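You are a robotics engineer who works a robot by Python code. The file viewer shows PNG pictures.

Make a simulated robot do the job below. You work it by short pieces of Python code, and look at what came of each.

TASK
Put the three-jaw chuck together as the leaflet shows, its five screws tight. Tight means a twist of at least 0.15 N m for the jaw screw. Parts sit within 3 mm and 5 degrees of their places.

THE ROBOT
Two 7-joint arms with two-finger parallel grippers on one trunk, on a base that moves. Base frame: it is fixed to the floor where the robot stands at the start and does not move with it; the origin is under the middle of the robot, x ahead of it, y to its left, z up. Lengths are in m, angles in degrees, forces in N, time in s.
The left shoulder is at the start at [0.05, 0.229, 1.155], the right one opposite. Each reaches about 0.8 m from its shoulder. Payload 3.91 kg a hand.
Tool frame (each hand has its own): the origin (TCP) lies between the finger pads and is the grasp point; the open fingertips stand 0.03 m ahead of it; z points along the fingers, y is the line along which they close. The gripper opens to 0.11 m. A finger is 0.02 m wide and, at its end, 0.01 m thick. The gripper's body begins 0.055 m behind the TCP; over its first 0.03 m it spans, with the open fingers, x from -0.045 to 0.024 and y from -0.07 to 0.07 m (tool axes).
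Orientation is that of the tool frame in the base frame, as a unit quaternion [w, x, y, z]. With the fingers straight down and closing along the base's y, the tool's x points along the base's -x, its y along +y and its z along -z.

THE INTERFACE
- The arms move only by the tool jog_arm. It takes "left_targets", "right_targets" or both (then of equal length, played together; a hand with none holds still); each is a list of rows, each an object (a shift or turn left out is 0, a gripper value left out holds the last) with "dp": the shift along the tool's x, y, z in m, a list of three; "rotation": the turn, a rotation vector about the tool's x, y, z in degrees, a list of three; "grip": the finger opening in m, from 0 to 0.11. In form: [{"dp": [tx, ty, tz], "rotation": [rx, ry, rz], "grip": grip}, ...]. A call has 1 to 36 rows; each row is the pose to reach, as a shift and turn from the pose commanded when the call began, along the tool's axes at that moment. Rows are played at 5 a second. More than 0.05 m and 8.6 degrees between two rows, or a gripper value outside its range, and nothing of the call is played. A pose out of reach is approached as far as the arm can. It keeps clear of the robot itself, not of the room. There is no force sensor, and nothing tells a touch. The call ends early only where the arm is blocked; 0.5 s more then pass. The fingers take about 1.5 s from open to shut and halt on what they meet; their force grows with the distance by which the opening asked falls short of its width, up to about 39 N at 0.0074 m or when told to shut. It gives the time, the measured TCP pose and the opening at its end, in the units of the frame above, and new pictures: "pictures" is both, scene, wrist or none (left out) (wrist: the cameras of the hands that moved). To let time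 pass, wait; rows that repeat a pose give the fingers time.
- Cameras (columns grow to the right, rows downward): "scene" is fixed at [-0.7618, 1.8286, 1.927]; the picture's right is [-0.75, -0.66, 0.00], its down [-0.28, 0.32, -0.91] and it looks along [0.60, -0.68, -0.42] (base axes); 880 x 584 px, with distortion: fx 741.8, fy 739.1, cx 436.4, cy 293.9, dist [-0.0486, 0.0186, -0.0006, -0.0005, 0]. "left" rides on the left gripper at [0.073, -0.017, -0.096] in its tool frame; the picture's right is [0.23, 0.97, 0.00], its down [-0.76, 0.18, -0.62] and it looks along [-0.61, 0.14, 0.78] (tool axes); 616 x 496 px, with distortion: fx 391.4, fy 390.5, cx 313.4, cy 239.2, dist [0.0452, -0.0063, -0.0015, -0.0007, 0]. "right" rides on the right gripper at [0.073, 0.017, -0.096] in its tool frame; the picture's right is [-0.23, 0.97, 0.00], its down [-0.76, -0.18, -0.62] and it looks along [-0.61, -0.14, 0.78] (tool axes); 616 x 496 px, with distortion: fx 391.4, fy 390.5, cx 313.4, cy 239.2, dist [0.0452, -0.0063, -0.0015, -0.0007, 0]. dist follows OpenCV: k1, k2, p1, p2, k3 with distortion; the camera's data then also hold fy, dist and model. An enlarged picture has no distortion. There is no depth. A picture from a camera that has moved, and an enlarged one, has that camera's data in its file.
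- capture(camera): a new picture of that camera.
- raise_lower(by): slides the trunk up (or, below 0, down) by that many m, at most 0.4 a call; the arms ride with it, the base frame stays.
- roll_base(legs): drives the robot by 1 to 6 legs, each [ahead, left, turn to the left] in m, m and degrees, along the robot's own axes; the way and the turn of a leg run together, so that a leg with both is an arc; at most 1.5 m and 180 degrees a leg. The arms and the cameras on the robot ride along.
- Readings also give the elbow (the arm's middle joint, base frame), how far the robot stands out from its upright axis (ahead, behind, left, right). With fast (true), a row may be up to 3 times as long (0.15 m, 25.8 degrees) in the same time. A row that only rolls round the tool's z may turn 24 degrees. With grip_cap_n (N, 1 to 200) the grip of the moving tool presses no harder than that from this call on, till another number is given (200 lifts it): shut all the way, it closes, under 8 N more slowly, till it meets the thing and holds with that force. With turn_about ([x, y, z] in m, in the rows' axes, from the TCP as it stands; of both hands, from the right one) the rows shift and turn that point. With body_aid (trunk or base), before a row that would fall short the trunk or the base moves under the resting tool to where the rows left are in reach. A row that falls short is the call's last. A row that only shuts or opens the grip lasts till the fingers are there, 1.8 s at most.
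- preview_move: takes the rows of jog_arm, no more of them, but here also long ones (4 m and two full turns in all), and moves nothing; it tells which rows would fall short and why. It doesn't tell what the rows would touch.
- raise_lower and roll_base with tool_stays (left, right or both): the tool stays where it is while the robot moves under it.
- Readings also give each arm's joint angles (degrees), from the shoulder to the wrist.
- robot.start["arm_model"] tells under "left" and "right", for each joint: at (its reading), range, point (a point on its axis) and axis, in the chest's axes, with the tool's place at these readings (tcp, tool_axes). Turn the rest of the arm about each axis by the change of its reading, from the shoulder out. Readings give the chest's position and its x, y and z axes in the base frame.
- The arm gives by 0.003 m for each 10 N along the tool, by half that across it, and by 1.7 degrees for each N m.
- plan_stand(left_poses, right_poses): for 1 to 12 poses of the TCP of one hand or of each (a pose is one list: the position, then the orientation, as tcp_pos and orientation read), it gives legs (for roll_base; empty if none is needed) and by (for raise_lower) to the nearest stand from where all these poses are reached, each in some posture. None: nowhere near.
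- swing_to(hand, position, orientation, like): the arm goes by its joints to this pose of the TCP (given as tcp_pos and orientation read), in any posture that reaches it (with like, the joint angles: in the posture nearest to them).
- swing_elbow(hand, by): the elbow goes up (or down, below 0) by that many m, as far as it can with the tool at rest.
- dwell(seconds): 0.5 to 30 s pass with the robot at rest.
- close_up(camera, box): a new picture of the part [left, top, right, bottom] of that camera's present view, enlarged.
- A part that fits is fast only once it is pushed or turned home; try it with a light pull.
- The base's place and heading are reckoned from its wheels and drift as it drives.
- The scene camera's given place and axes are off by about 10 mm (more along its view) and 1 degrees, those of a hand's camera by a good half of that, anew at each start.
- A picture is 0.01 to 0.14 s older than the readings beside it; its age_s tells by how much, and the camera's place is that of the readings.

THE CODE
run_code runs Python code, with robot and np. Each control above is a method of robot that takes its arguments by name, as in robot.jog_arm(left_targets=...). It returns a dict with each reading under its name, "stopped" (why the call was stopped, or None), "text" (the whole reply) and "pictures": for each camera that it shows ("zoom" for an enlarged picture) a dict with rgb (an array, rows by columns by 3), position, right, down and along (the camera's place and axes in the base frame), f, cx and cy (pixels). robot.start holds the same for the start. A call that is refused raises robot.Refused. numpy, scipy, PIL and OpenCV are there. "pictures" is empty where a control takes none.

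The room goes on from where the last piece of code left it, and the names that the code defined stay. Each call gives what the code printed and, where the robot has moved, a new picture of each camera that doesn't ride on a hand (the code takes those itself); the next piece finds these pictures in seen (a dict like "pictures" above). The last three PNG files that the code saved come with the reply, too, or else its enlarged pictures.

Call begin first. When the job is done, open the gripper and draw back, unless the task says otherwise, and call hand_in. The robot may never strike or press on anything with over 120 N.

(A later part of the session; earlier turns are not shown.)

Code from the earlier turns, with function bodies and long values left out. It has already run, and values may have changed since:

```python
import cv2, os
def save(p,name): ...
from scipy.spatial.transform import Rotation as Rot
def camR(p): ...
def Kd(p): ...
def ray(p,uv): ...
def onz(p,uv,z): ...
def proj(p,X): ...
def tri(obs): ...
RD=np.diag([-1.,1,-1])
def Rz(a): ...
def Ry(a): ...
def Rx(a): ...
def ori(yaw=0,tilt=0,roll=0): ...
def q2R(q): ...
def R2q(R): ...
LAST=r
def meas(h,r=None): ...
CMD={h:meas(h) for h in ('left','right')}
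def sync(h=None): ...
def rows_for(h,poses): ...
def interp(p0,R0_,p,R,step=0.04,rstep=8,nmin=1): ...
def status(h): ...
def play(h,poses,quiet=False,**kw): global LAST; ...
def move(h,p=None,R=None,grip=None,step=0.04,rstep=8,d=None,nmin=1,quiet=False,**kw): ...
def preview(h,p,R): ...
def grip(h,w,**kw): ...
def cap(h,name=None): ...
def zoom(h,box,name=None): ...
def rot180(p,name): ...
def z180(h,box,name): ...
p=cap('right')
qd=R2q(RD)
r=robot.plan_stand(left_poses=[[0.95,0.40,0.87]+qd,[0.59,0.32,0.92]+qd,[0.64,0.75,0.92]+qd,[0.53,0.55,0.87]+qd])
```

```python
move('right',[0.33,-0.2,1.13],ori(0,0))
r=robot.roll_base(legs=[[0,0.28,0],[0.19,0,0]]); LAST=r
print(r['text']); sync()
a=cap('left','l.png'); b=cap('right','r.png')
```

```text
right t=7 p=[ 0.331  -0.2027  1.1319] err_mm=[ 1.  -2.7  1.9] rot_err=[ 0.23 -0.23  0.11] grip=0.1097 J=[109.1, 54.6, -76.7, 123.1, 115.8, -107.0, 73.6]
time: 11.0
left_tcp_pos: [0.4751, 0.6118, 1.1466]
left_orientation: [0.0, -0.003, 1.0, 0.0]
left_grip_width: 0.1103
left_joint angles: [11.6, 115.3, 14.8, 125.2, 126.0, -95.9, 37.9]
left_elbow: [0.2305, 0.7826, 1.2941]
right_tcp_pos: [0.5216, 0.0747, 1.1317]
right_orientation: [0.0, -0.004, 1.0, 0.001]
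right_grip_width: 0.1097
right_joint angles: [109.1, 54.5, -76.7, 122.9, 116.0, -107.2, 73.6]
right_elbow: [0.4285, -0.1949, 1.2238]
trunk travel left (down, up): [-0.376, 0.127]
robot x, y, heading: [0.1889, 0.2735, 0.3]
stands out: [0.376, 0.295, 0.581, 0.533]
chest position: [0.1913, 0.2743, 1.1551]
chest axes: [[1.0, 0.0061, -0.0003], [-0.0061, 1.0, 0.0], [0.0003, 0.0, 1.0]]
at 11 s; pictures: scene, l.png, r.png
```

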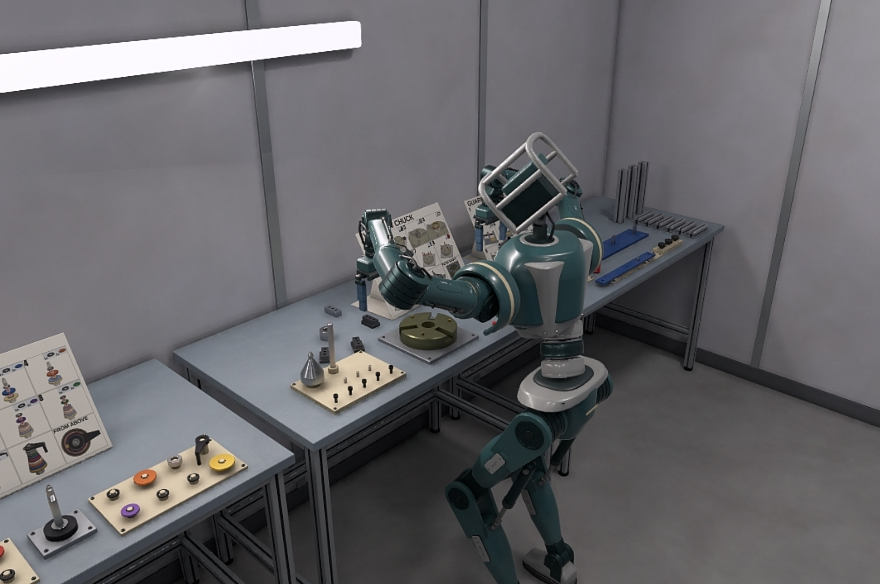

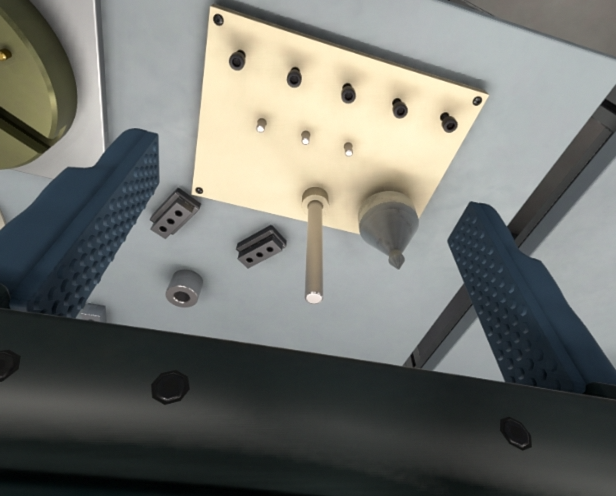

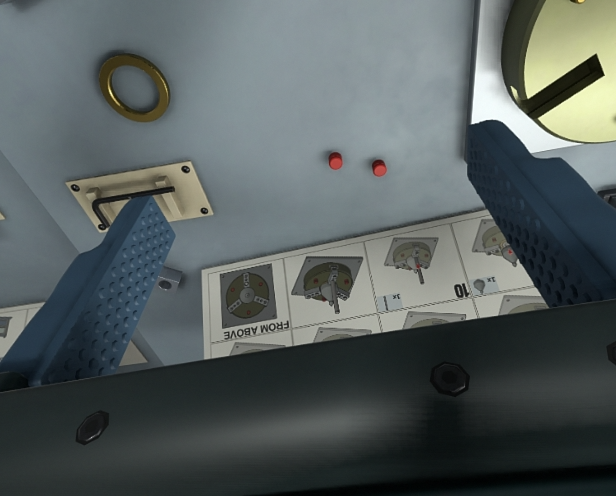

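```python
# nominal mounts from the readings
def mount_from(p):
    tp,tR=p['tool']; return tR.T@(p['position']-tp), tR.T@camR(p)
for pp in (a,b): print(mount_from(pp))
def nominal(h):
    s=-1 if h=='left' else 1
    t=np.array([0.073,0.017*s,-0.096])
    return t
def lookpose(h,X,R,dist,uv=(313,125)):
    t,Rc=MNT0[h]
    v=np.array([(uv[0]-313.4)/391.4,(uv[1]-239.2)/390.5,1]);v/=np.linalg.norm(v)
    return np.array(X)-R@(t+Rc@v*dist)
MNT0={'left':mount_from(a),'right':mount_from(b)}
move('right',[0.45,-0.12,1.13],ori(0,0))
C=np.array([0.593,0.322,0.884])
CAL={'left':[],'right':[]}
R=ori(0,0); p=lookpose('left',C,R,0.27); print(p)
move('left',[p[0],p[1],1.12],R)
move('left',p,R)
q=cap('left','l.png'); CAL['left'].append(q)
print(LAST['text'])
```

```text
(array([ 0.0735, -0.0154, -0.0943]), array([[ 0.2303, -0.7614, -0.606 ],
       [ 0.9731,  0.1812,  0.1421],
       [ 0.0016, -0.6225,  0.7826]]))
(array([ 0.0724,  0.0176, -0.0963]), array([[-0.2286, -0.7602, -0.6082],
       [ 0.9735, -0.178 , -0.1434],
       [ 0.0008, -0.6249,  0.7807]]))
right t=14 p=[ 0.4658 -0.0818  1.1328] err_mm=[15.8 38.2  2.8] rot_err=[-0.11 -0.34  0.23] grip=0.1097 J=[153.0, 86.7, -116.6, 127.6, 116.3, -115.8, 46.4]
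[0.5671 0.3145 1.0397]
left t=16 p=[0.5517 0.3692 1.1229] err_mm=[-15.4  54.7   2.9] rot_err=[ 0.11 -0.    0.34] grip=0.1103 J=[-59.6, 146.8, 85.9, 111.9, 118.3, -92.4, 78.4]
left t=17 p=[0.5506 0.3704 1.0443] err_mm=[-16.5  55.9   4.6] rot_err=[0.11 0.11 0.34] grip=0.1103 J=[-61.3, 146.8, 74.2, 118.3, 111.5, -79.9, 79.8]
time: 16.8
left_tcp_pos: [0.5506, 0.3704, 1.0443]
left_orientation: [-0.001, -0.003, 1.0, 0.001]
left_grip_width: 0.1103
left_joint angles: [-61.3, 146.8, 74.2, 118.3, 111.5, -79.9, 79.8]
left_elbow: [0.4787, 0.6554, 1.2818]
right_tcp_pos: [0.4656, -0.0817, 1.1324]
right_orientation: [0.003, -0.002, 1.0, -0.001]
right_grip_width: 0.1097
right_joint angles: [152.9, 86.7, -116.5, 127.6, 116.3, -115.8, 46.4]
right_elbow: [0.2661, -0.2636, 1.1825]
left joints allow a turn about the tool's z of: [250.0, -90.0]
trunk travel left (down, up): [-0.376, 0.127]
robot x, y, heading: [0.191, 0.2724, 0.4]
stands out: [0.405, 0.295, 0.447, 0.601]
chest position: [0.1916, 0.2742, 1.1548]
chest axes: [[1.0, 0.0061, 0.0], [-0.0061, 1.0, 0.0], [0.0, 0.0, 1.0]]
at 17 s; pictures: scene, l.png
```

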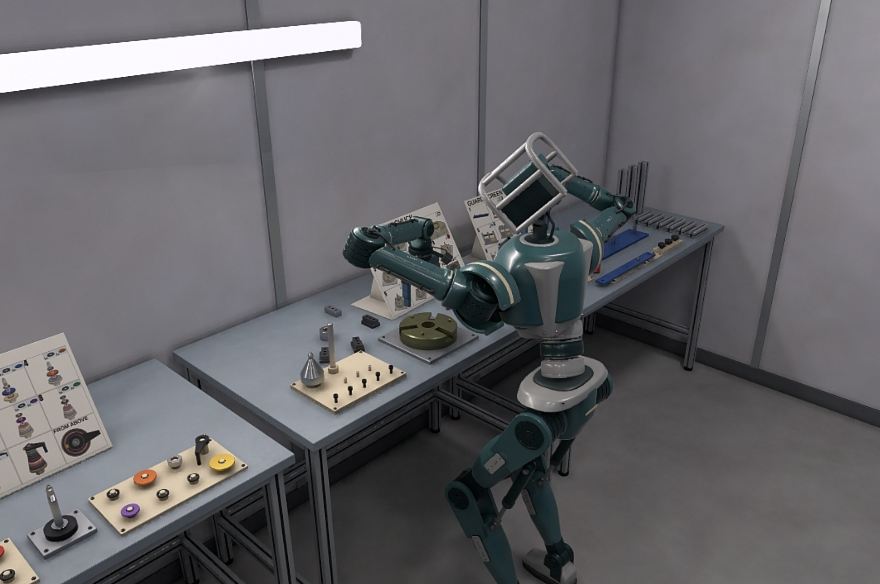

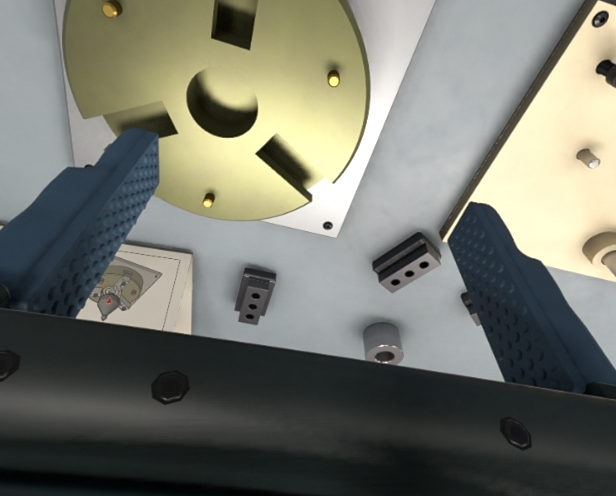

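```python
from scipy.optimize import least_squares
AM=robot.start['arm_model']
def chest(r=None):
    r=r or LAST
    A=np.array(r['chest axes']).T; u,s,vt=np.linalg.svd(A)
    return np.array(r['chest position']),u@vt
def fk(h,q,ch=None,full=False):
    m=AM[h]; R=np.eye(3); t=np.zeros(3); pts=[]
    for i in range(7):
        ax=np.array(m['axis'][i]);ax=ax/np.linalg.norm(ax); pt=np.array(m['point'][i])
        pts.append(R@pt+t)
        Ri=cv2.Rodrigues(ax*np.radians(q[i]-m['at'][i]))[0]
        t=R@(pt-Ri@pt)+t; R=R@Ri
    cp,cR=ch or chest()
    P=cp+cR@(R@np.array(m['tcp'])+t); Rt=cR@R@np.array(m['tool_axes']).T
    if full: return P,Rt,[cp+cR@x for x in pts]
    return P,Rt
for h in ('left','right'):
    print(fk(h,LAST[h+'_joint angles'])[0],meas(h)[0])
def ik(h,p,R,q0,ch=None,w=0.0005,qref=None):
    ch=ch or chest()
    lo,hi=np.array(AM[h]['range']).T
    qref=np.array(q0 if qref is None else qref,float)
    def f(q):
        P,Rt=fk(h,q,ch)
        return np.r_[(P-p)*100,cv2.Rodrigues(R.T@Rt)[0].ravel()*30,w*(q-qref)]
    s=least_squares(f,np.clip(q0,lo+1,hi-1),bounds=(lo+.5,hi-.5),max_nfev=60)
    e=np.linalg.norm(s.fun[:6])
    return s.x,e
def margin(h,q):
    lo,hi=np.array(AM[h]['range']).T; return np.minimum(q-lo,hi-q).min()
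def postures(h,p,R,n=30,ch=None,show=8):
    lo,hi=np.array(AM[h]['range']).T; rng=np.random.default_rng(0); out=[]
    for i in range(n):
        q,e=ik(h,np.array(p),R,rng.uniform(lo,hi),ch)
        if e<0.1: out.append((margin(h,q),q))
    out.sort(key=lambda x:-x[0])
    for m,q in out[:show]: print(round(m),np.round(q),'elbow',np.round(fk(h,q,ch,True)[2][3],2))
    return out
print('left');o=postures('left',[0.59,0.32,0.95],ori(0),show=14)
print('right');o=postures('right',[0.59,0.32,0.95],ori(0),show=14)
```

```text
[0.551  0.371  1.0435] [0.5506 0.3704 1.0443]
[ 0.4655 -0.0818  1.1319] [ 0.4656 -0.0817  1.1324]
left
37 [ 101.   23. -105.  107.  -83.   77.  -98.] elbow [0.53 0.61 1.2 ]
27 [ 90.  24. -93. 107. -91.  88. -98.] elbow [0.53 0.61 1.15]
20 [ 82.  24. -84. 107. -96.  95. -98.] elbow [0.53 0.61 1.12]
18 [ 79.  24. -81. 107.  82. -97.  82.] elbow [0.53 0.61 1.1 ]
17 [ 123.   12. -130.  107.  118.  -54.   74.] elbow [0.5  0.55 1.31]
14 [  76.   23.  -77.  107.   80. -101.   81.] elbow [0.52 0.61 1.09]
7 [  69.   21.  -69.  107.   74. -108.   79.] elbow [0.52 0.6  1.05]
1 [  62.   18.  -61.  107.   68. -114.   77.] elbow [0.51 0.59 1.02]
1 [  62.   18.  -61.  107.   68. -114.   77.] elbow [0.51 0.58 1.02]
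1 [ 136.   -3. -146.  107.  146.  -38.   55.] elbow [0.47 0.48 1.37]
right
31 [ 94.   8. -97.  95. -87.  83. -93.] elbow [0.55 0.02 1.17]
25 [ 112.    2. -117.   95.  112.  -64.   82.] elbow [0.53 0.05 1.26]
22 [ 85.   8. -87.  95.  85. -93.  86.] elbow [0.55 0.02 1.13]
21 [ 83.   8. -85.  95. -97.  94. -94.] elbow [0.55 0.02 1.12]
19 [ 82.   8. -84.  95. -98.  96. -94.] elbow [0.55 0.02 1.11]
14 [  77.    7.  -78.   95.   78. -101.   85.] elbow [0.55 0.03 1.09]
11 [  74.    7.  -75.   95.   75. -104.   84.] elbow [0.54 0.03 1.07]
1 [  64.    3.  -65.   95.   64. -114.   81.] elbow [0.53 0.05 1.03]
1 [  63.    3.  -64.   95.   63. -114.   80.] elbow [0.52 0.05 1.02]
at 17 s; pictures: none, as the robot has not moved
```

```python
def play(h,poses,quiet=False,tol=0.006,**kw):
    global LAST
    for i in range(0,len(poses),36):
        ch=poses[i:i+36]
        r=robot.jog_arm(**{h+'_targets':rows_for(h,ch)},**kw); LAST=r
        CMD[h]=(np.array(ch[-1][0],float),ch[-1][1])
        head=r['text'].split('time:')[0].strip()
        p,R=meas(h); e=np.linalg.norm(p-CMD[h][0]); er=np.degrees(np.linalg.norm(Rot.from_matrix(R@CMD[h][1].T).as_rotvec()))
        if r['stopped'] or head or e>tol or er>3:
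            print('!!',r['stopped'],'|',head); print(status(h))
            if r['stopped'] or e>tol or er>3:
                print(r['text']); sync(h); raise RuntimeError('stopped/short')
    if not quiet: print(status(h))
    return r
sync()
move('left',[0.55,0.50,1.2],ori(0))
q0=np.array(LAST['left_joint angles'])
q1,e=ik('left',np.array([0.60,0.52,1.2]),ori(0),[101,23,-105,107,97,-77,82]);print(q1,e)
for s in np.linspace(0,1,11):
    P,Rt,pts=fk('left',q0+(q1-q0)*s,full=True); print(P,pts[3],pts[5])
```

```text
left t=18 p=[0.5476 0.5018 1.2005] err_mm=[-2.4  1.8  0.5] rot_err=[-0.23 -0.11 -0.23] grip=0.1103 J=[-39.6, 128.3, 73.6, 109.1, 126.7, -102.6, 56.4]
[ 132.4957   49.291  -102.6094   98.125   120.2142 -105.8395   49.6841] 2.9117415109071363e-05
[0.548  0.5015 1.1992] [0.3754 0.7357 1.311 ] [0.5477 0.502  1.3892]
[0.5426 0.5739 1.2155] [0.3143 0.7629 1.309 ] [0.5314 0.5784 1.4051]
[0.5279 0.634  1.2158] [0.266  0.7853 1.2831] [0.5083 0.6542 1.4037]
[0.5166 0.6726 1.1995] [0.2391 0.8017 1.242 ] [0.491  0.7165 1.3826]
[0.5179 0.685  1.1746] [0.2377 0.8112 1.1973] [0.4908 0.7544 1.3494]
[0.5327 0.6719 1.1529] [0.2601 0.8134 1.1611] [0.5111 0.7622 1.3187]
[0.5548 0.6391 1.1425] [0.2994 0.8082 1.1438] [0.5449 0.7398 1.3033]
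[0.5754 0.5962 1.1451] [0.3445 0.7961 1.1511] [0.579  0.6929 1.3086]
[0.5894 0.555  1.157 ] [0.3834 0.7777 1.1833] [0.6016 0.632  1.3303]
[0.5969 0.5268 1.175 ] [0.4051 0.7542 1.2355] [0.6078 0.57   1.3597]
[0.6  0.52 1.2 ] [0.4019 0.7267 1.2984] [0.6    0.5199 1.39  ]
at 18 s; pictures: scene
```

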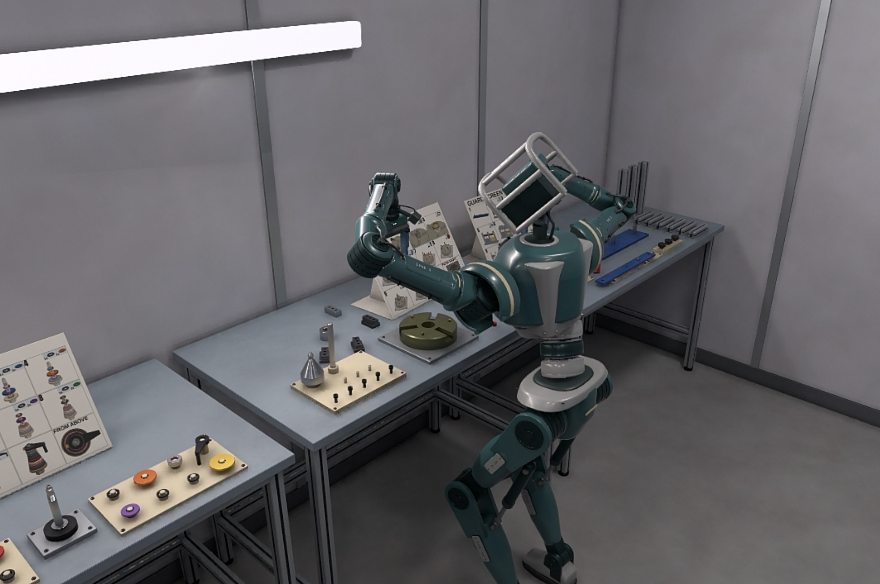

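```python
def swing(h,p,R,like):
    global LAST
    r=robot.swing_to(hand=h,position=[float(x) for x in p],orientation=R2q(R),like=[float(x) for x in like]); LAST=r
    CMD[h]=(np.array(p,float),R)
    print(r['text'].split('time:')[0],r['stopped']); print(status(h))
q1,e=ik('left',np.array([0.62,0.50,1.16]),ori(0),[110,23,-105,107,97,-85,82]);print(q1,e)
swing('left',[0.62,0.50,1.16],ori(0),q1)
move('right',[0.56,-0.02,1.12],ori(0))
print(LAST['text'])
```

```text
[ 127.702    46.782  -104.1205   98.9426  117.2371  -99.8476   50.9913] 2.3292309507053714e-05
 None
left t=24 p=[0.6205 0.5003 1.1599] err_mm=[ 0.5  0.3 -0.1] rot_err=[-0.11  0.11  0.11] grip=0.1103 J=[124.8, 47.1, -100.3, 98.6, 115.8, -101.6, 51.9]
right t=25 p=[ 0.558  -0.0199  1.1203] err_mm=[-2.   0.1  0.3] rot_err=[-0.23 -0.23  0.23] grip=0.1097 J=[137.9, 65.4, -115.7, 115.8, 114.7, -98.8, 48.1]
time: 25.3
left_tcp_pos: [0.6209, 0.5004, 1.1601]
left_orientation: [-0.001, -0.001, 1.0, -0.001]
left_grip_width: 0.1103
left_joint angles: [124.7, 47.1, -100.2, 98.5, 115.7, -101.7, 51.9]
left_elbow: [0.4253, 0.721, 1.2802]
right_tcp_pos: [0.558, -0.0199, 1.1203]
right_orientation: [0.002, -0.002, 1.0, -0.002]
right_grip_width: 0.1097
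right_joint angles: [137.9, 65.4, -115.7, 115.8, 114.7, -98.8, 48.1]
right_elbow: [0.349, -0.228, 1.2585]
right joints allow a turn about the tool's z of: [130.0, -220.0]
trunk travel left (down, up): [-0.376, 0.127]
robot x, y, heading: [0.191, 0.2724, 0.4]
stands out: [0.479, 0.295, 0.509, 0.572]
chest position: [0.1908, 0.2744, 1.1551]
chest axes: [[1.0, 0.006, 0.0002], [-0.006, 1.0, 0.0002], [-0.0002, -0.0002, 1.0]]
at 25 s; pictures: scene
```

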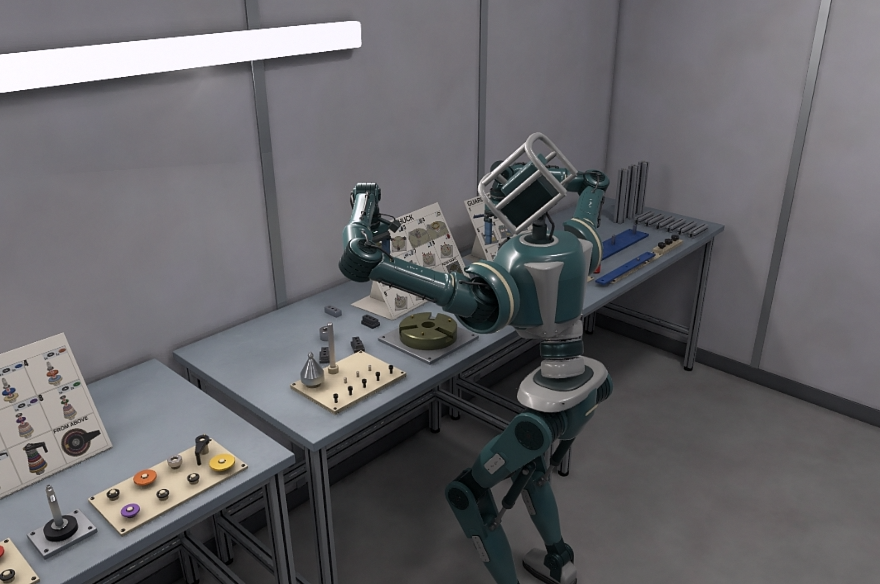

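```python
R=ori(0,0); p=lookpose('left',C,R,0.29); print(p)
move('left',[p[0],p[1],1.12],R)
move('left',p,R)
r=robot.capture(camera='left'); print(r.keys(), r['text'])
q=cap('left'); print(q['position'],mount_from(q))
for i in range(4):
    LAST=robot.dwell(seconds=0.5); print(status('left'))
    q=cap('left'); print(q['position'],q['along'],mount_from(q)[0])
save(q,'l.png')
```

```text
[0.5597 0.3128 1.0582]
left t=27 p=[0.5602 0.3129 1.1213] err_mm=[0.5 0.1 1.3] rot_err=[-0.11  0.11  0.23] grip=0.1103 J=[122.6, 22.3, -97.6, 104.7, 120.4, -87.7, 79.7]
left t=28 p=[0.56   0.3145 1.0582] err_mm=[ 0.3  1.7 -0. ] rot_err=[-0.23  0.    0.11] grip=0.1103 J=[117.6, 22.6, -102.3, 109.8, 113.7, -80.7, 82.4]
dict_keys(['stopped', 'text', 'taken', 'pictures']) taken
[0.4876 0.296  1.154 ] (array([ 0.0724, -0.0187, -0.0957]), array([[ 0.2271, -0.7619, -0.6066],
       [ 0.9739,  0.1761,  0.1434],
       [-0.0024, -0.6233,  0.782 ]]))
left t=28 p=[0.5596 0.3143 1.0583] err_mm=[-0.1  1.5  0.1] rot_err=[-0.23  0.11  0.11] grip=0.1103 J=[117.6, 22.6, -102.3, 109.8, 113.8, -80.7, 82.4]
[0.4873 0.2959 1.1541] [ 0.6057  0.1411 -0.7831] [ 0.0725 -0.0186 -0.0956]
left t=29 p=[0.5597 0.3144 1.0583] err_mm=[-0.   1.6  0.1] rot_err=[-0.23  0.11  0.11] grip=0.1103 J=[117.6, 22.6, -102.3, 109.8, 113.8, -80.7, 82.4]
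[0.4874 0.2959 1.1542] [ 0.6057  0.1412 -0.7831] [ 0.0725 -0.0187 -0.0957]
left t=29 p=[0.5597 0.3144 1.0583] err_mm=[-0.   1.6  0.1] rot_err=[-0.23  0.11  0.11] grip=0.1103 J=[117.6, 22.6, -102.3, 109.8, 113.8, -80.7, 82.4]
[0.4874 0.296  1.1542] [ 0.6057  0.1412 -0.7831] [ 0.0725 -0.0186 -0.0957]
left t=30 p=[0.5597 0.3144 1.0583] err_mm=[-0.   1.6  0.1] rot_err=[-0.23  0.11  0.11] grip=0.1103 J=[117.6, 22.6, -102.3, 109.8, 113.8, -80.7, 82.4]
[0.4874 0.296  1.1542] [ 0.6057  0.1412 -0.7831] [ 0.0725 -0.0186 -0.0957]
at 30 s; pictures: scene, l.png
```

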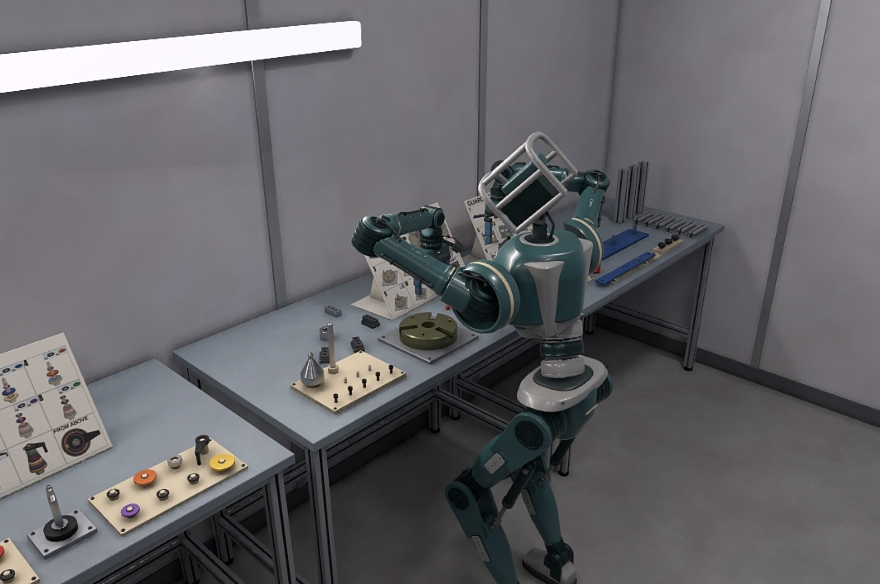

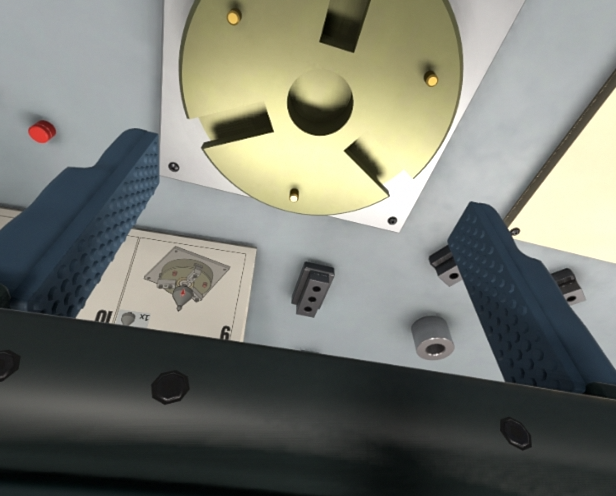

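```python
def settle(t=0.5):
    global LAST
    LAST=robot.dwell(seconds=t); return LAST
def shot(h,name=None):
    settle(); q=cap(h,name); q['cmd']=CMD[h]; q['J']=np.array(LAST[h+'_joint angles']); q['chest']=chest(); return q
CAL={'left':[],'right':[]}
C=np.array([0.58,0.317,0.884])
views=[(0,0,0,0.33),(-35,0,0,0.30),(-70,0,0,0.30),(-110,0,0,0.30),(-150,0,0,0.28),(-90,-15,0,0.30),(-40,-20,0,0.28),(0,-22,0,0.3),(35,-10,0,0.30),(70,0,0,0.3),(30,15,0,0.27),(0,0,-20,0.28),(-20,0,15,0.26),(0,0,0,0.22)]
for v in views:
    R=ori(*v[:3]); p=lookpose('left',C,R,v[3],(313,150))
    q,e=ik('left',p,R,LAST['left_joint angles'])
    print(v,p,np.round(q),round(e,3))
```

```text
(0, 0, 0, 0.33) [0.5144 0.3003 1.0872] [118.  21. -95. 115. 117. -85.  91.] 0.0
(-35, 0, 0, 0.3) [0.5287 0.3361 1.0602] [110.  28. -92. 118. 109. -88.  54.] 0.0
(-70, 0, 0, 0.3) [0.5489 0.362  1.0602] [ 99.  33. -82. 117. 103. -98.  15.] 0.0
(-110, 0, 0, 0.3) [0.5851 0.3715 1.0602] [103.  33. -88. 110. 104. -95. -33.] 0.0
(-150, 0, 0, 0.28) [0.6126 0.3495 1.0421] [101.  28. -89. 103. 101. -93. -75.] 0.003
(-90, -15, 0, 0.3) [0.5662 0.3226 1.0679] [ 111.   16.  -95.  103.  109. -101.   -5.] 0.0
(-40, -20, 0, 0.28) [0.5818 0.3    1.0478] [ 114.    9. -107.   87.  125.  -96.   32.] 0.0
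(0, -22, 0, 0.3) [0.5969 0.3032 1.0672] [ 109.   15. -101.   83.  129.  -96.   66.] 0.0
(35, -10, 0, 0.3) [0.5703 0.2933 1.0667] [ 120.   20. -108.  101.  127.  -76.  107.] 0.0
(70, 0, 0, 0.3) [0.5749 0.2625 1.0602] [ 134.    5. -122.  100.  135.  -64.  140.] 0.0
(30, 15, 0, 0.27) [0.5183 0.2688 1.0176] [ 132.    2. -115.  117.  111.  -65.  130.] 0.0
(0, 0, -20, 0.28) [0.5355 0.3599 1.0367] [ 111.   46. -101.  126.  109.  -66.   77.] 0.0
(-20, 0, 15, 0.26) [0.5304 0.2863 1.0168] [ 113.    8. -103.  110.  106.  -89.   76.] 0.0
(0, 0, 0, 0.22) [0.5608 0.311  0.9881] [ 108.   22. -105.  112.  103.  -77.   86.] 0.0
at 30 s; pictures: none, as the robot has not moved
```

```python
def montage(ims,name,cols=4,scale=0.5):
    ims=[cv2.resize(i['rgb'] if isinstance(i,dict) else i,None,fx=scale,fy=scale,interpolation=cv2.INTER_AREA) for i in ims]
    H=max(i.shape[0] for i in ims);W=max(i.shape[1] for i in ims)
    rows=(len(ims)+cols-1)//cols; M=np.zeros((rows*H,cols*W,3),np.uint8)
    for k,i in enumerate(ims): M[k//cols*H:k//cols*H+i.shape[0],k%cols*W:k%cols*W+i.shape[1]]=i
    save(M,name)
for v in views:
    R=ori(*v[:3]); p=lookpose('left',C,R,v[3],(313,150))
    move('left',p,R,quiet=True)
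    q=shot('left'); CAL['left'].append(q); print(status('left')[:95],mount_from(q)[0]*1000)
montage(CAL['left'],'m.png')
```

```text
left t=31 p=[0.5137 0.2998 1.088 ] err_mm=[-0.7 -0.5  0.8] rot_err=[-0.23  0.    0.23] grip=0.1 [ 72.0682 -17.0925 -95.1318]
left t=33 p=[0.529  0.337  1.0594] err_mm=[ 0.3  0.9 -0.8] rot_err=[-0.11  0.03  0.2 ] grip=0.1 [ 73.2985 -18.171  -96.4094]
left t=35 p=[0.5491 0.3614 1.0606] err_mm=[ 0.2 -0.6  0.4] rot_err=[ 0.09 -0.07  0.11] grip=0.1 [ 71.649  -17.5255 -94.7469]
left t=37 p=[0.5853 0.3706 1.061 ] err_mm=[ 0.2 -0.9  0.8] rot_err=[-0.13  0.19  0.21] grip=0.1 [ 72.2611 -17.0897 -95.9979]
left t=39 p=[0.6123 0.3505 1.0413] err_mm=[-0.3  1.  -0.8] rot_err=[ 0.03 -0.11  0.13] grip=0.1 [ 71.234  -14.7931 -95.8704]
left t=41 p=[0.5683 0.3217 1.0686] err_mm=[ 2.1 -0.9  0.7] rot_err=[0.12 0.15 0.1 ] grip=0.1103 [ 71.9284 -17.2139 -96.2204]
left t=44 p=[0.5838 0.3002 1.0479] err_mm=[2.  0.2 0.1] rot_err=[-0.1   0.12  0.14] grip=0.1103 [ 73.0074 -17.958  -95.3103]
left t=46 p=[0.5979 0.3029 1.0676] err_mm=[ 1.  -0.3  0.4] rot_err=[0.02 0.01 0.11] grip=0.1103 [ 72.9548 -16.8931 -94.9862]
left t=48 p=[0.5692 0.2927 1.0663] err_mm=[-1.1 -0.6 -0.4] rot_err=[-0.38  0.1  -0.15] grip=0.1 [ 71.8084 -17.0878 -95.9262]
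left t=50 p=[0.5761 0.2616 1.0607] err_mm=[ 1.2 -0.9  0.5] rot_err=[ 0.16 -0.03 -0.11] grip=0.1 [ 73.1428 -14.6907 -95.4113]
left t=52 p=[0.5189 0.2684 1.0174] err_mm=[ 0.6 -0.4 -0.2] rot_err=[-0.05 -0.12 -0.09] grip=0.1 [ 73.8802 -17.2442 -94.0208]
left t=55 p=[0.535  0.3602 1.0356] err_mm=[-0.5  0.3 -1.1] rot_err=[-0.15 -0.11  0.02] grip=0.1 [ 73.6065 -16.2607 -95.4876]
left t=57 p=[0.5295 0.2855 1.0165] err_mm=[-0.9 -0.8 -0.3] rot_err=[-0.04  0.2   0.05] grip=0.1 [ 72.6331 -16.8695 -97.0833]
left t=58 p=[0.5609 0.3095 0.9879] err_mm=[ 0.1 -1.5 -0.2] rot_err=[-0.   -0.23  0.11] grip=0.1 [ 72.5567 -16.9545 -94.4909]
at 58 s; pictures: scene, m.png
```

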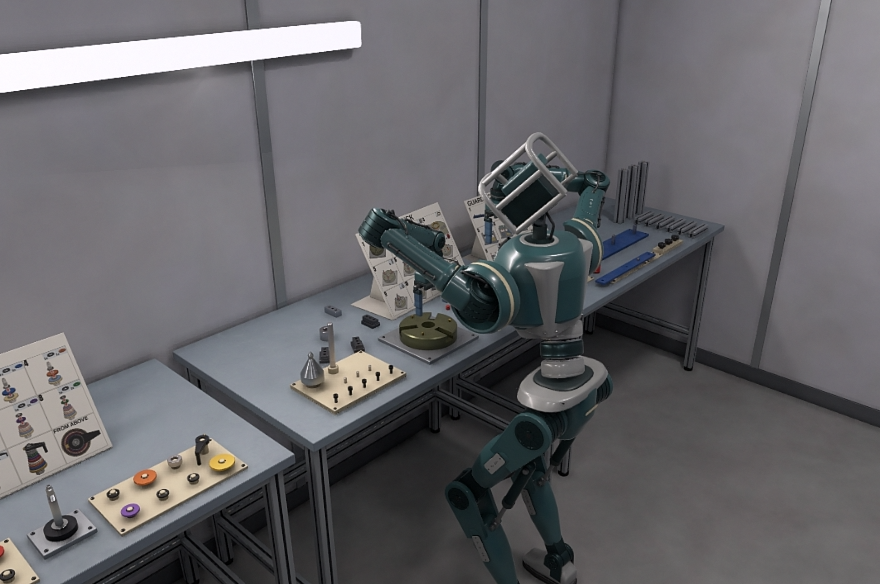

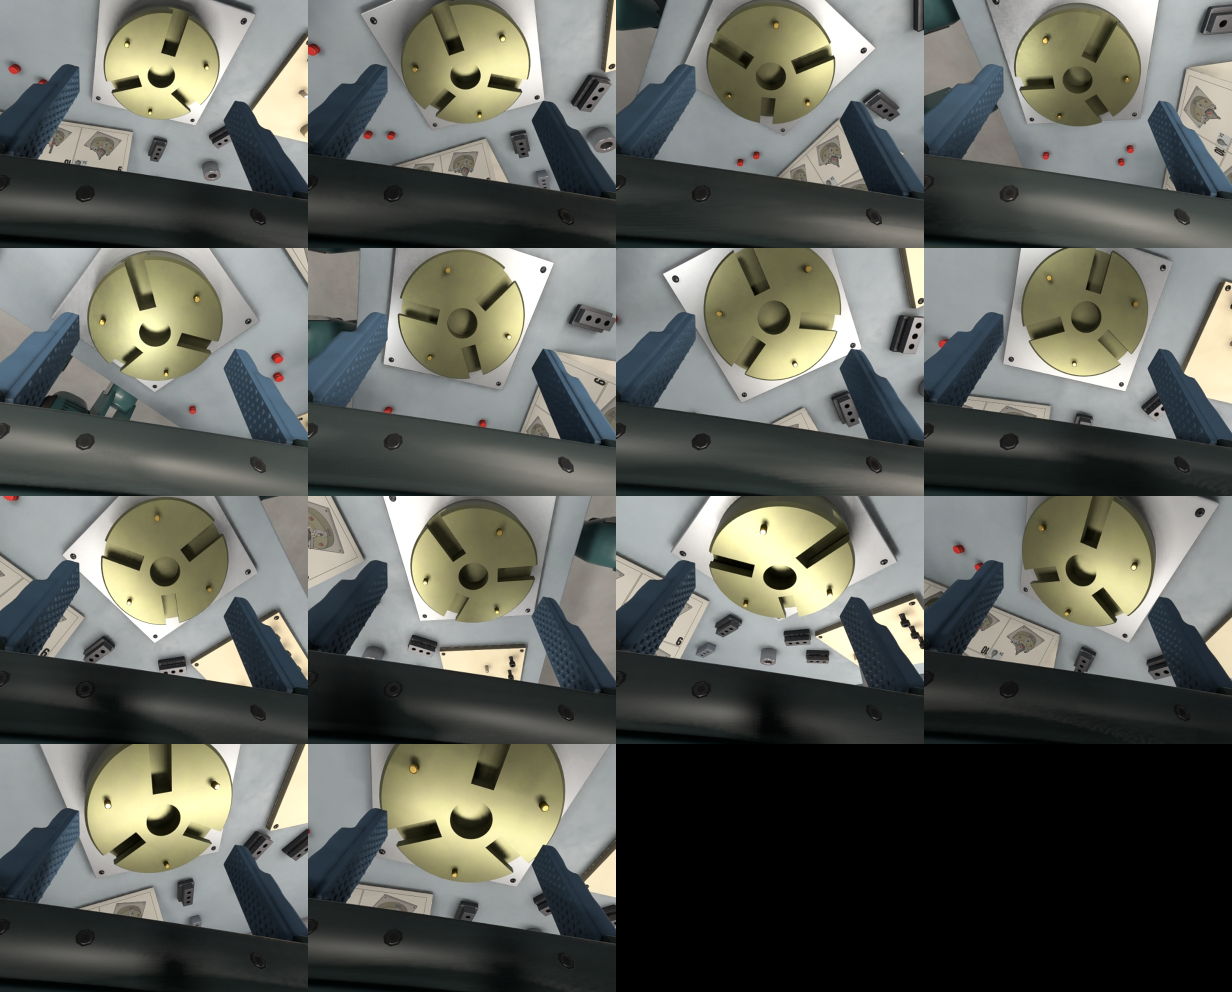

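```python
q=CAL['left'][0]
def show(p,box=None,scale=2,name='a.png',curves=None,pts=None,grid=False,gain=1.0):
    im=p['rgb'] if isinstance(p,dict) else p
    H,W=im.shape[:2]
    l,t,r_,b=box or (0,0,W,H)
    l,t,r_,b=max(0,int(l)),max(0,int(t)),min(W,int(r_)),min(H,int(b))
    im=cv2.resize(im[t:b,l:r_],None,fx=scale,fy=scale,interpolation=cv2.INTER_CUBIC).copy()
    if gain!=1: im=(255*(im/255.)**(1/gain)).astype(np.uint8)
    f=lambda uv:((np.array(uv)-[l,t]+0.5)*scale-0.5)
    for c in curves or []:
        uv=f(proj(p,np.array(c)))
        cv2.polylines(im,[np.round(np.clip(uv,-1e5,1e5)*16).astype(np.int32)],False,(255,0,0),1,cv2.LINE_AA,4)
    if pts is not None:
        for uv in pts: cv2.circle(im,tuple(np.round(f(uv)).astype(int)),1,(0,255,0),-1)
    if name: save(im,name)
    return im
show(CAL['left'][0],(170,0,520,260),3,'a.png')
show(CAL['left'][7],(140,0,520,300),3,'b.png')
```

```text
at 58 s; pictures: a.png, b.png
```

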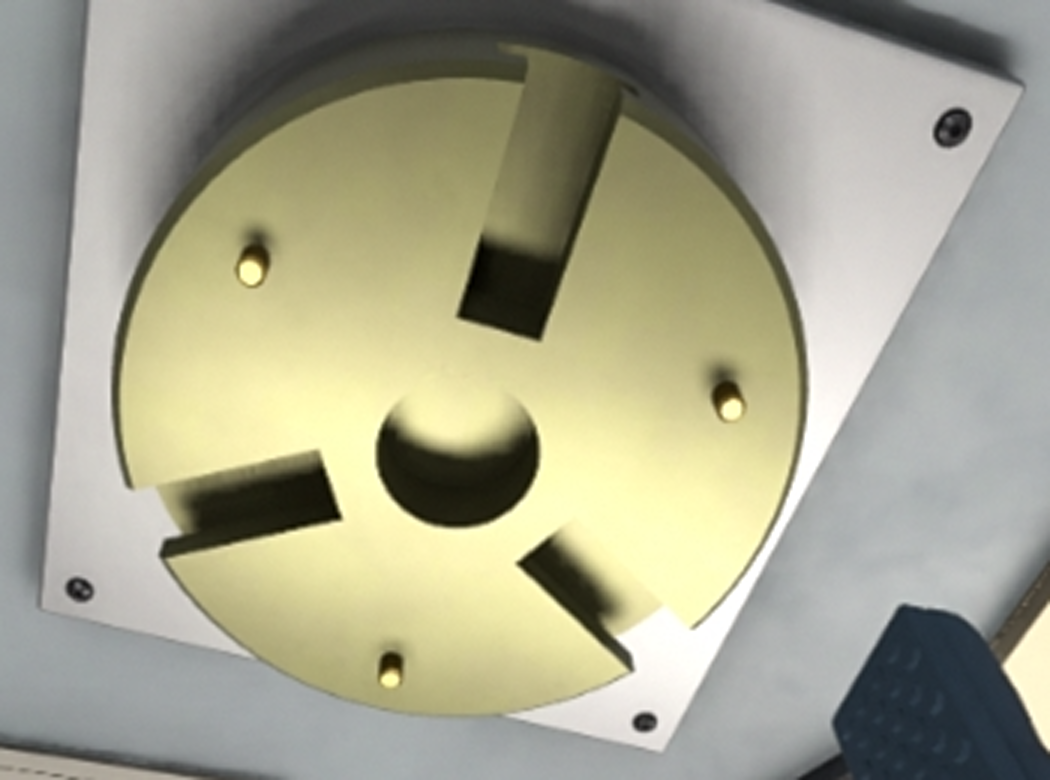

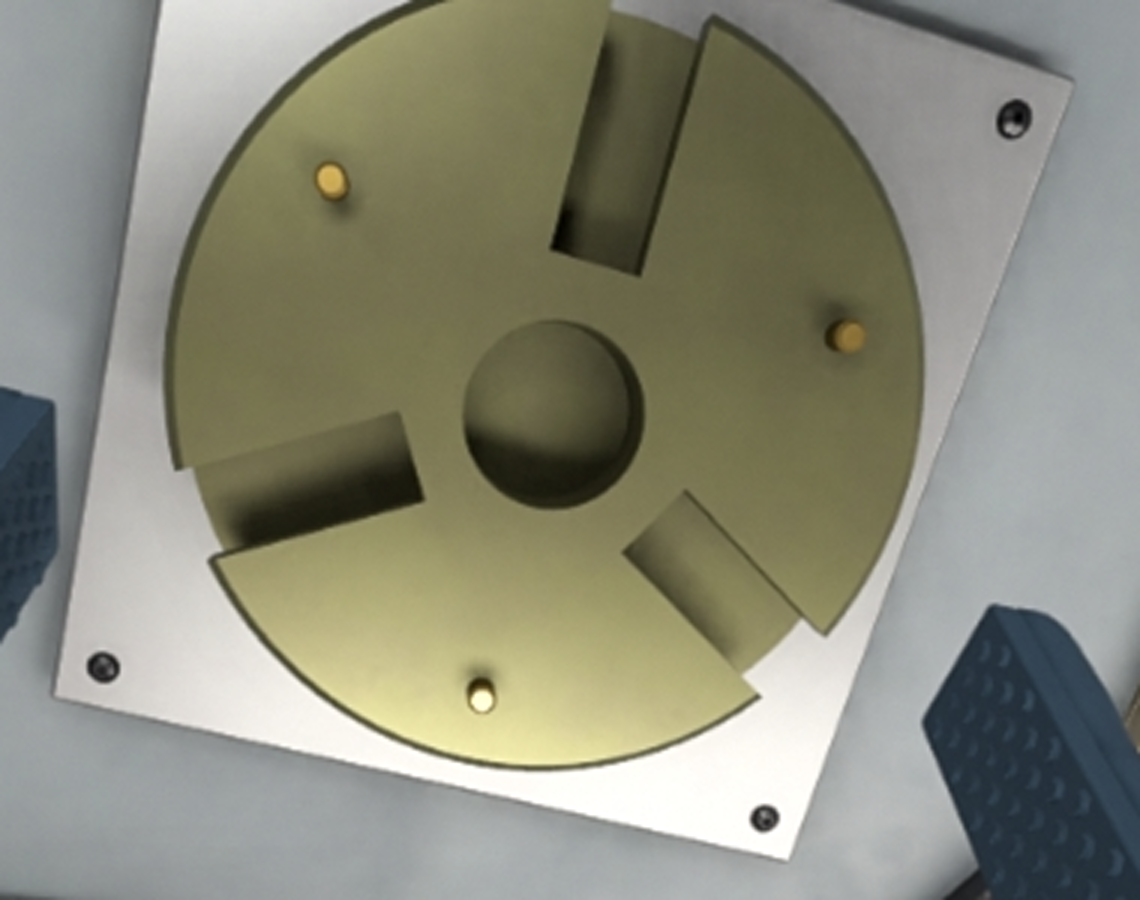

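```python
def un(uv,box,s): return (np.array(uv,float)+0.5)/s-0.5+np.array(box[:2])
A=CAL['left'][0];B=CAL['left'][7]
ba=(170,0);bb=(140,0)
pairs=dict(hole=((458,450),(554,414)),f1=((457,316),(550,249)),f2=((541,341),(641,276)),r1=((320,451),(400,411)),r2=((342,519),(425,500)),l1=((516,563),(622,552)),l2=((568,523),(686,490)),
 n1=((252,271),(330,180)),n2=((731,407),(848,336)),n3=((391,676),(481,697)),pc1=((1024,85),(1074,80)),pc2=((665,750),(789,860)),pc3=((41,606),(54,696)),s1=((953,128),(1014,118)),s2=((645,722),(764,818)),s3=((79,589),(103,667)),ro=((165,557),(217,561)))
P0={}
for k,(u,v) in pairs.items():
    X,e=tri([(A,un(u,ba,3)),(B,un(v,bb,3))]);P0[k]=X;print(k,X,e)
```

```text
hole [0.5727 0.3203 0.8981] [0.0, 0.0]
f1 [0.5381 0.3113 0.9002] [0.0001, 0.0001]
f2 [0.5391 0.3327 0.9009] [0.0, 0.0]
r1 [0.5795 0.2851 0.9018] [0.0001, 0.0001]
r2 [0.5983 0.2944 0.9005] [0.0, 0.0]
l1 [0.6008 0.3438 0.9003] [0.0001, 0.0001]
l2 [0.5828 0.3534 0.9058] [0.0005, 0.0005]
n1 [0.5364 0.2624 0.9083] [0.0002, 0.0002]
n2 [0.5418 0.3812 0.9081] [0.0003, 0.0003]
n3 [0.6413 0.317  0.908 ] [0.0004, 0.0004]
pc1 [0.4675 0.4358 0.8597] [0.0, 0.0]
pc2 [0.6892 0.4276 0.8554] [0.0002, 0.0002]
pc3 [0.6785 0.2055 0.8551] [0.0003, 0.0003]
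s1 [0.4794 0.4229 0.8617] [0.0001, 0.0001]
s2 [0.6758 0.4146 0.8591] [0.0002, 0.0002]
s3 [0.6665 0.2181 0.8585] [0.0002, 0.0002]
ro [0.6231 0.2489 0.8976] [0.0001, 0.0001]
at 58 s; pictures: none, as the robot has not moved
```

```python
from scipy.ndimage import map_coordinates, gaussian_filter
def circ(c,r,a0=0,a1=360,n=48,R=None):
    a=np.radians(np.linspace(a0,a1,n)); P=np.c_[r*np.cos(a),r*np.sin(a),0*a]
    if R is not None: P=P@R.T
    return P+np.array(c)
def seg(a,b,n=12,trim=0.08):
    s=np.linspace(trim,1-trim,n)[:,None]; return np.array(a)*(1-s)+np.array(b)*s
def gripmask(h):
    m=np.zeros((496,616),np.uint8)
    if h=='left':
        poly=[(0,220),(60,160),(92,158),(118,122),(165,125),(166,188),(90,312),(495,372),(442,240),(468,195),(500,200),(528,245),(552,256),(616,345),(616,496),(0,496)]
    else:
        poly=[(0,340),(55,255),(95,238),(130,190),(158,190),(182,236),(122,368),(542,298),(461,178),(463,117),(505,113),(533,152),(566,152),(616,205),(616,496),(0,496)]
    cv2.fillPoly(m,[np.array(poly,np.int32)],1); return m
GM={h:gripmask(h) for h in ('left','right')}
def prep(p,sig=0.7):
    if 'sm' not in p: p['sm']=np.stack([gaussian_filter(p['rgb'][...,k].astype(np.float32),sig) for k in range(3)],-1)
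    return p['sm']
def find_edges(p,cam,curves,L=4,thr=4,mask=None):
    sm=prep(p); H,W=sm.shape[:2]; U=[];N=[];G=[]
    for c in curves:
        uv=proj(cam,c); t=np.gradient(uv,axis=0); t/=np.linalg.norm(t,axis=1,keepdims=True)+1e-9
        n=np.c_[-t[:,1],t[:,0]]; s=np.arange(-L-1,L+1.01,0.25)
        prof=0
        for k in (-1.,0,1.):
            xy=uv[:,None,:]+n[:,None,:]*s[None,:,None]+k*t[:,None,:]
            prof=prof+np.stack([map_coordinates(sm[...,j],[xy[...,1],xy[...,0]],order=1,mode='nearest') for j in range(3)],-1)/3
        g=np.linalg.norm(prof[:,4:]-prof[:,:-4],axis=-1)/np.sqrt(3); ss=s[2:-2]
        gw=g*np.exp(-0.5*(ss/(L*0.9))**2)
        pk=np.zeros_like(g,bool); pk[:,1:-1]=(g[:,1:-1]>=g[:,:-2])&(g[:,1:-1]>=g[:,2:])
        i=np.argmax(gw*pk,1); i=np.clip(i,2,len(ss)-3); ar=np.arange(len(uv))
        a,b,c_=g[ar,i-2],g[ar,i],g[ar,i+2]; den=a-2*b+c_
        off=np.where(den<-1e-6,0.5*(a-c_)/np.where(den<-1e-6,den,-1),0)*0.5
        d=ss[i]+np.clip(off,-.5,.5); f=uv+n*d[:,None]
        ok=(b>thr)&pk[ar,i]&(uv[:,0]>L+2)&(uv[:,0]<W-L-3)&(uv[:,1]>L+2)&(uv[:,1]<H-L-3)
        if mask is not None:
            ok&=mask[np.clip(uv[:,1].astype(int),0,H-1),np.clip(uv[:,0].astype(int),0,W-1)]==0
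        U.append(f);N.append(n);G.append(np.where(ok,b,0))
    return np.vstack(U),np.vstack(N),np.concatenate(G)
def chuck_local(d):
    Rt,rh,w,r0,ps,dz=d; cs=[circ([0,0,0],rh,n=40)]
    for k in range(3):
        R=Rz(180+120*k); ro=np.sqrt(Rt**2-w**2)
        for a,b,n in [([r0,w,0],[ro,w,0],12),([r0,-w,0],[ro,-w,0],12),([r0,-w,0],[r0,w,0],6)]:
            cs.append(seg(a,b,n,0.1)@R.T)
        cs.append(circ([0,0,0],Rt,180+120*k+11,180+120*k+109,20))
    for k in range(4):
        cs.append(seg([ps,-ps,-dz],[ps,ps,-dz],20,0.03)@Rz(90*k).T)
    return cs
def place(cs,x): # x: cx,cy,cz,yaw
    R=Rz(x[3]); return [c@R.T+np.array(x[:3]) for c in cs]
def withpose(p,pos,R):
    c={k:p[k] for k in ('f','cx','cy','fy','dist','rgb') if k in p}; c.update(position=np.array(pos),right=R[:,0],down=R[:,1],along=R[:,2]); return c
def perturb(p,x):
    R=camR(p); return withpose(p,p['position']+R@x[:3],R@cv2.Rodrigues(np.array(x[3:6],float))[0])
CHd=np.array([0.0885,0.0203,0.0107,0.034,0.111,0.043]); CHx=np.array([0.573,0.3205,0.8995,-2.5])
def fit_cam(p,curves,x0=None,Ls=(12,8,5,3,2),prior=(0.005,0.01),mask=None):
    x=np.zeros(6) if x0 is None else x0.copy(); X=np.vstack(curves)
    for L in Ls:
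        U,N,G=find_edges(p,perturb(p,x),curves,L,mask=mask); ok=G>0; w=np.minimum(G[ok]/20,1)
        f=lambda y:np.r_[w*((proj(perturb(p,y),X[ok])-U[ok])*N[ok]).sum(1),y[:3]/prior[0],y[3:]/prior[1]]
        s=least_squares(f,x,loss='soft_l1' if L>5 else 'cauchy',f_scale=max(0.3,L/8),x_scale=1e-3); x=s.x
    return x,(U,N,G),np.median(np.abs(s.fun[:-6]))
cs=place(chuck_local(CHd),CHx); ims=[]
for p in CAL['left']:
    x,E,e=fit_cam(p,cs,mask=GM['left']); p['x']=x; print(x*1000,e,(E[2]>0).sum())
    ims.append(show(perturb(p,x),(120,0,540,310),1,None,cs))
montage(ims,'m.png',4,1)
```

```text
[ 3.6531 -0.6798 -1.5726 -1.6126 -9.7169 -8.0387] 0.175481813395705 216
[ 3.6978 -4.7328 -1.2662 -9.5671 -6.4045 -6.0565] 0.1791111238452465 207
[ 3.7918 -3.5326 -2.518   2.7763 -3.8169 -6.6501] 0.2670347164710687 218
[ 0.947  -7.1409 -3.6935 -5.6458 -4.0805 -4.1085] 0.27444412629639564 215
[-1.4295 -4.7806 -3.7486  1.2752 -8.0223 -5.291 ] 0.1704171713646993 196
[ -0.6245  -9.7296  -0.8537 -14.6251  -2.172   -4.2452] 0.2163482536749407 225
[  2.3206  -4.5501   0.0319 -10.4671  -3.9614  -6.1322] 0.15271311529075815 218
[  2.6748  -3.4285   0.1793 -10.8448  -6.6402  -5.7566] 0.22179726123776952 239
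[ 1.6482 -1.1415  0.8252 -1.4961 -9.913  -8.1158] 0.30786278297080993 238
[ -0.6818  -0.151    1.4143  -2.2498 -10.8412  -8.9187] 0.21181224631086104 216
[  6.7575  -2.7533  -2.2568 -12.2074 -22.4984 -13.3544] 0.35636697413320184 200
[ 1.856   0.0446 -0.3189 -2.6034 -4.6405 -5.6208] 0.2597039151833239 195
[  2.5212 -11.8115   0.8389 -34.8692  -5.1843  -7.4698] 0.2676214936375012 169
[ 3.027  -2.4719  1.4625 -3.4616 -4.9296 -4.9053] 0.2275410077893652 154
at 58 s; pictures: m.png
```

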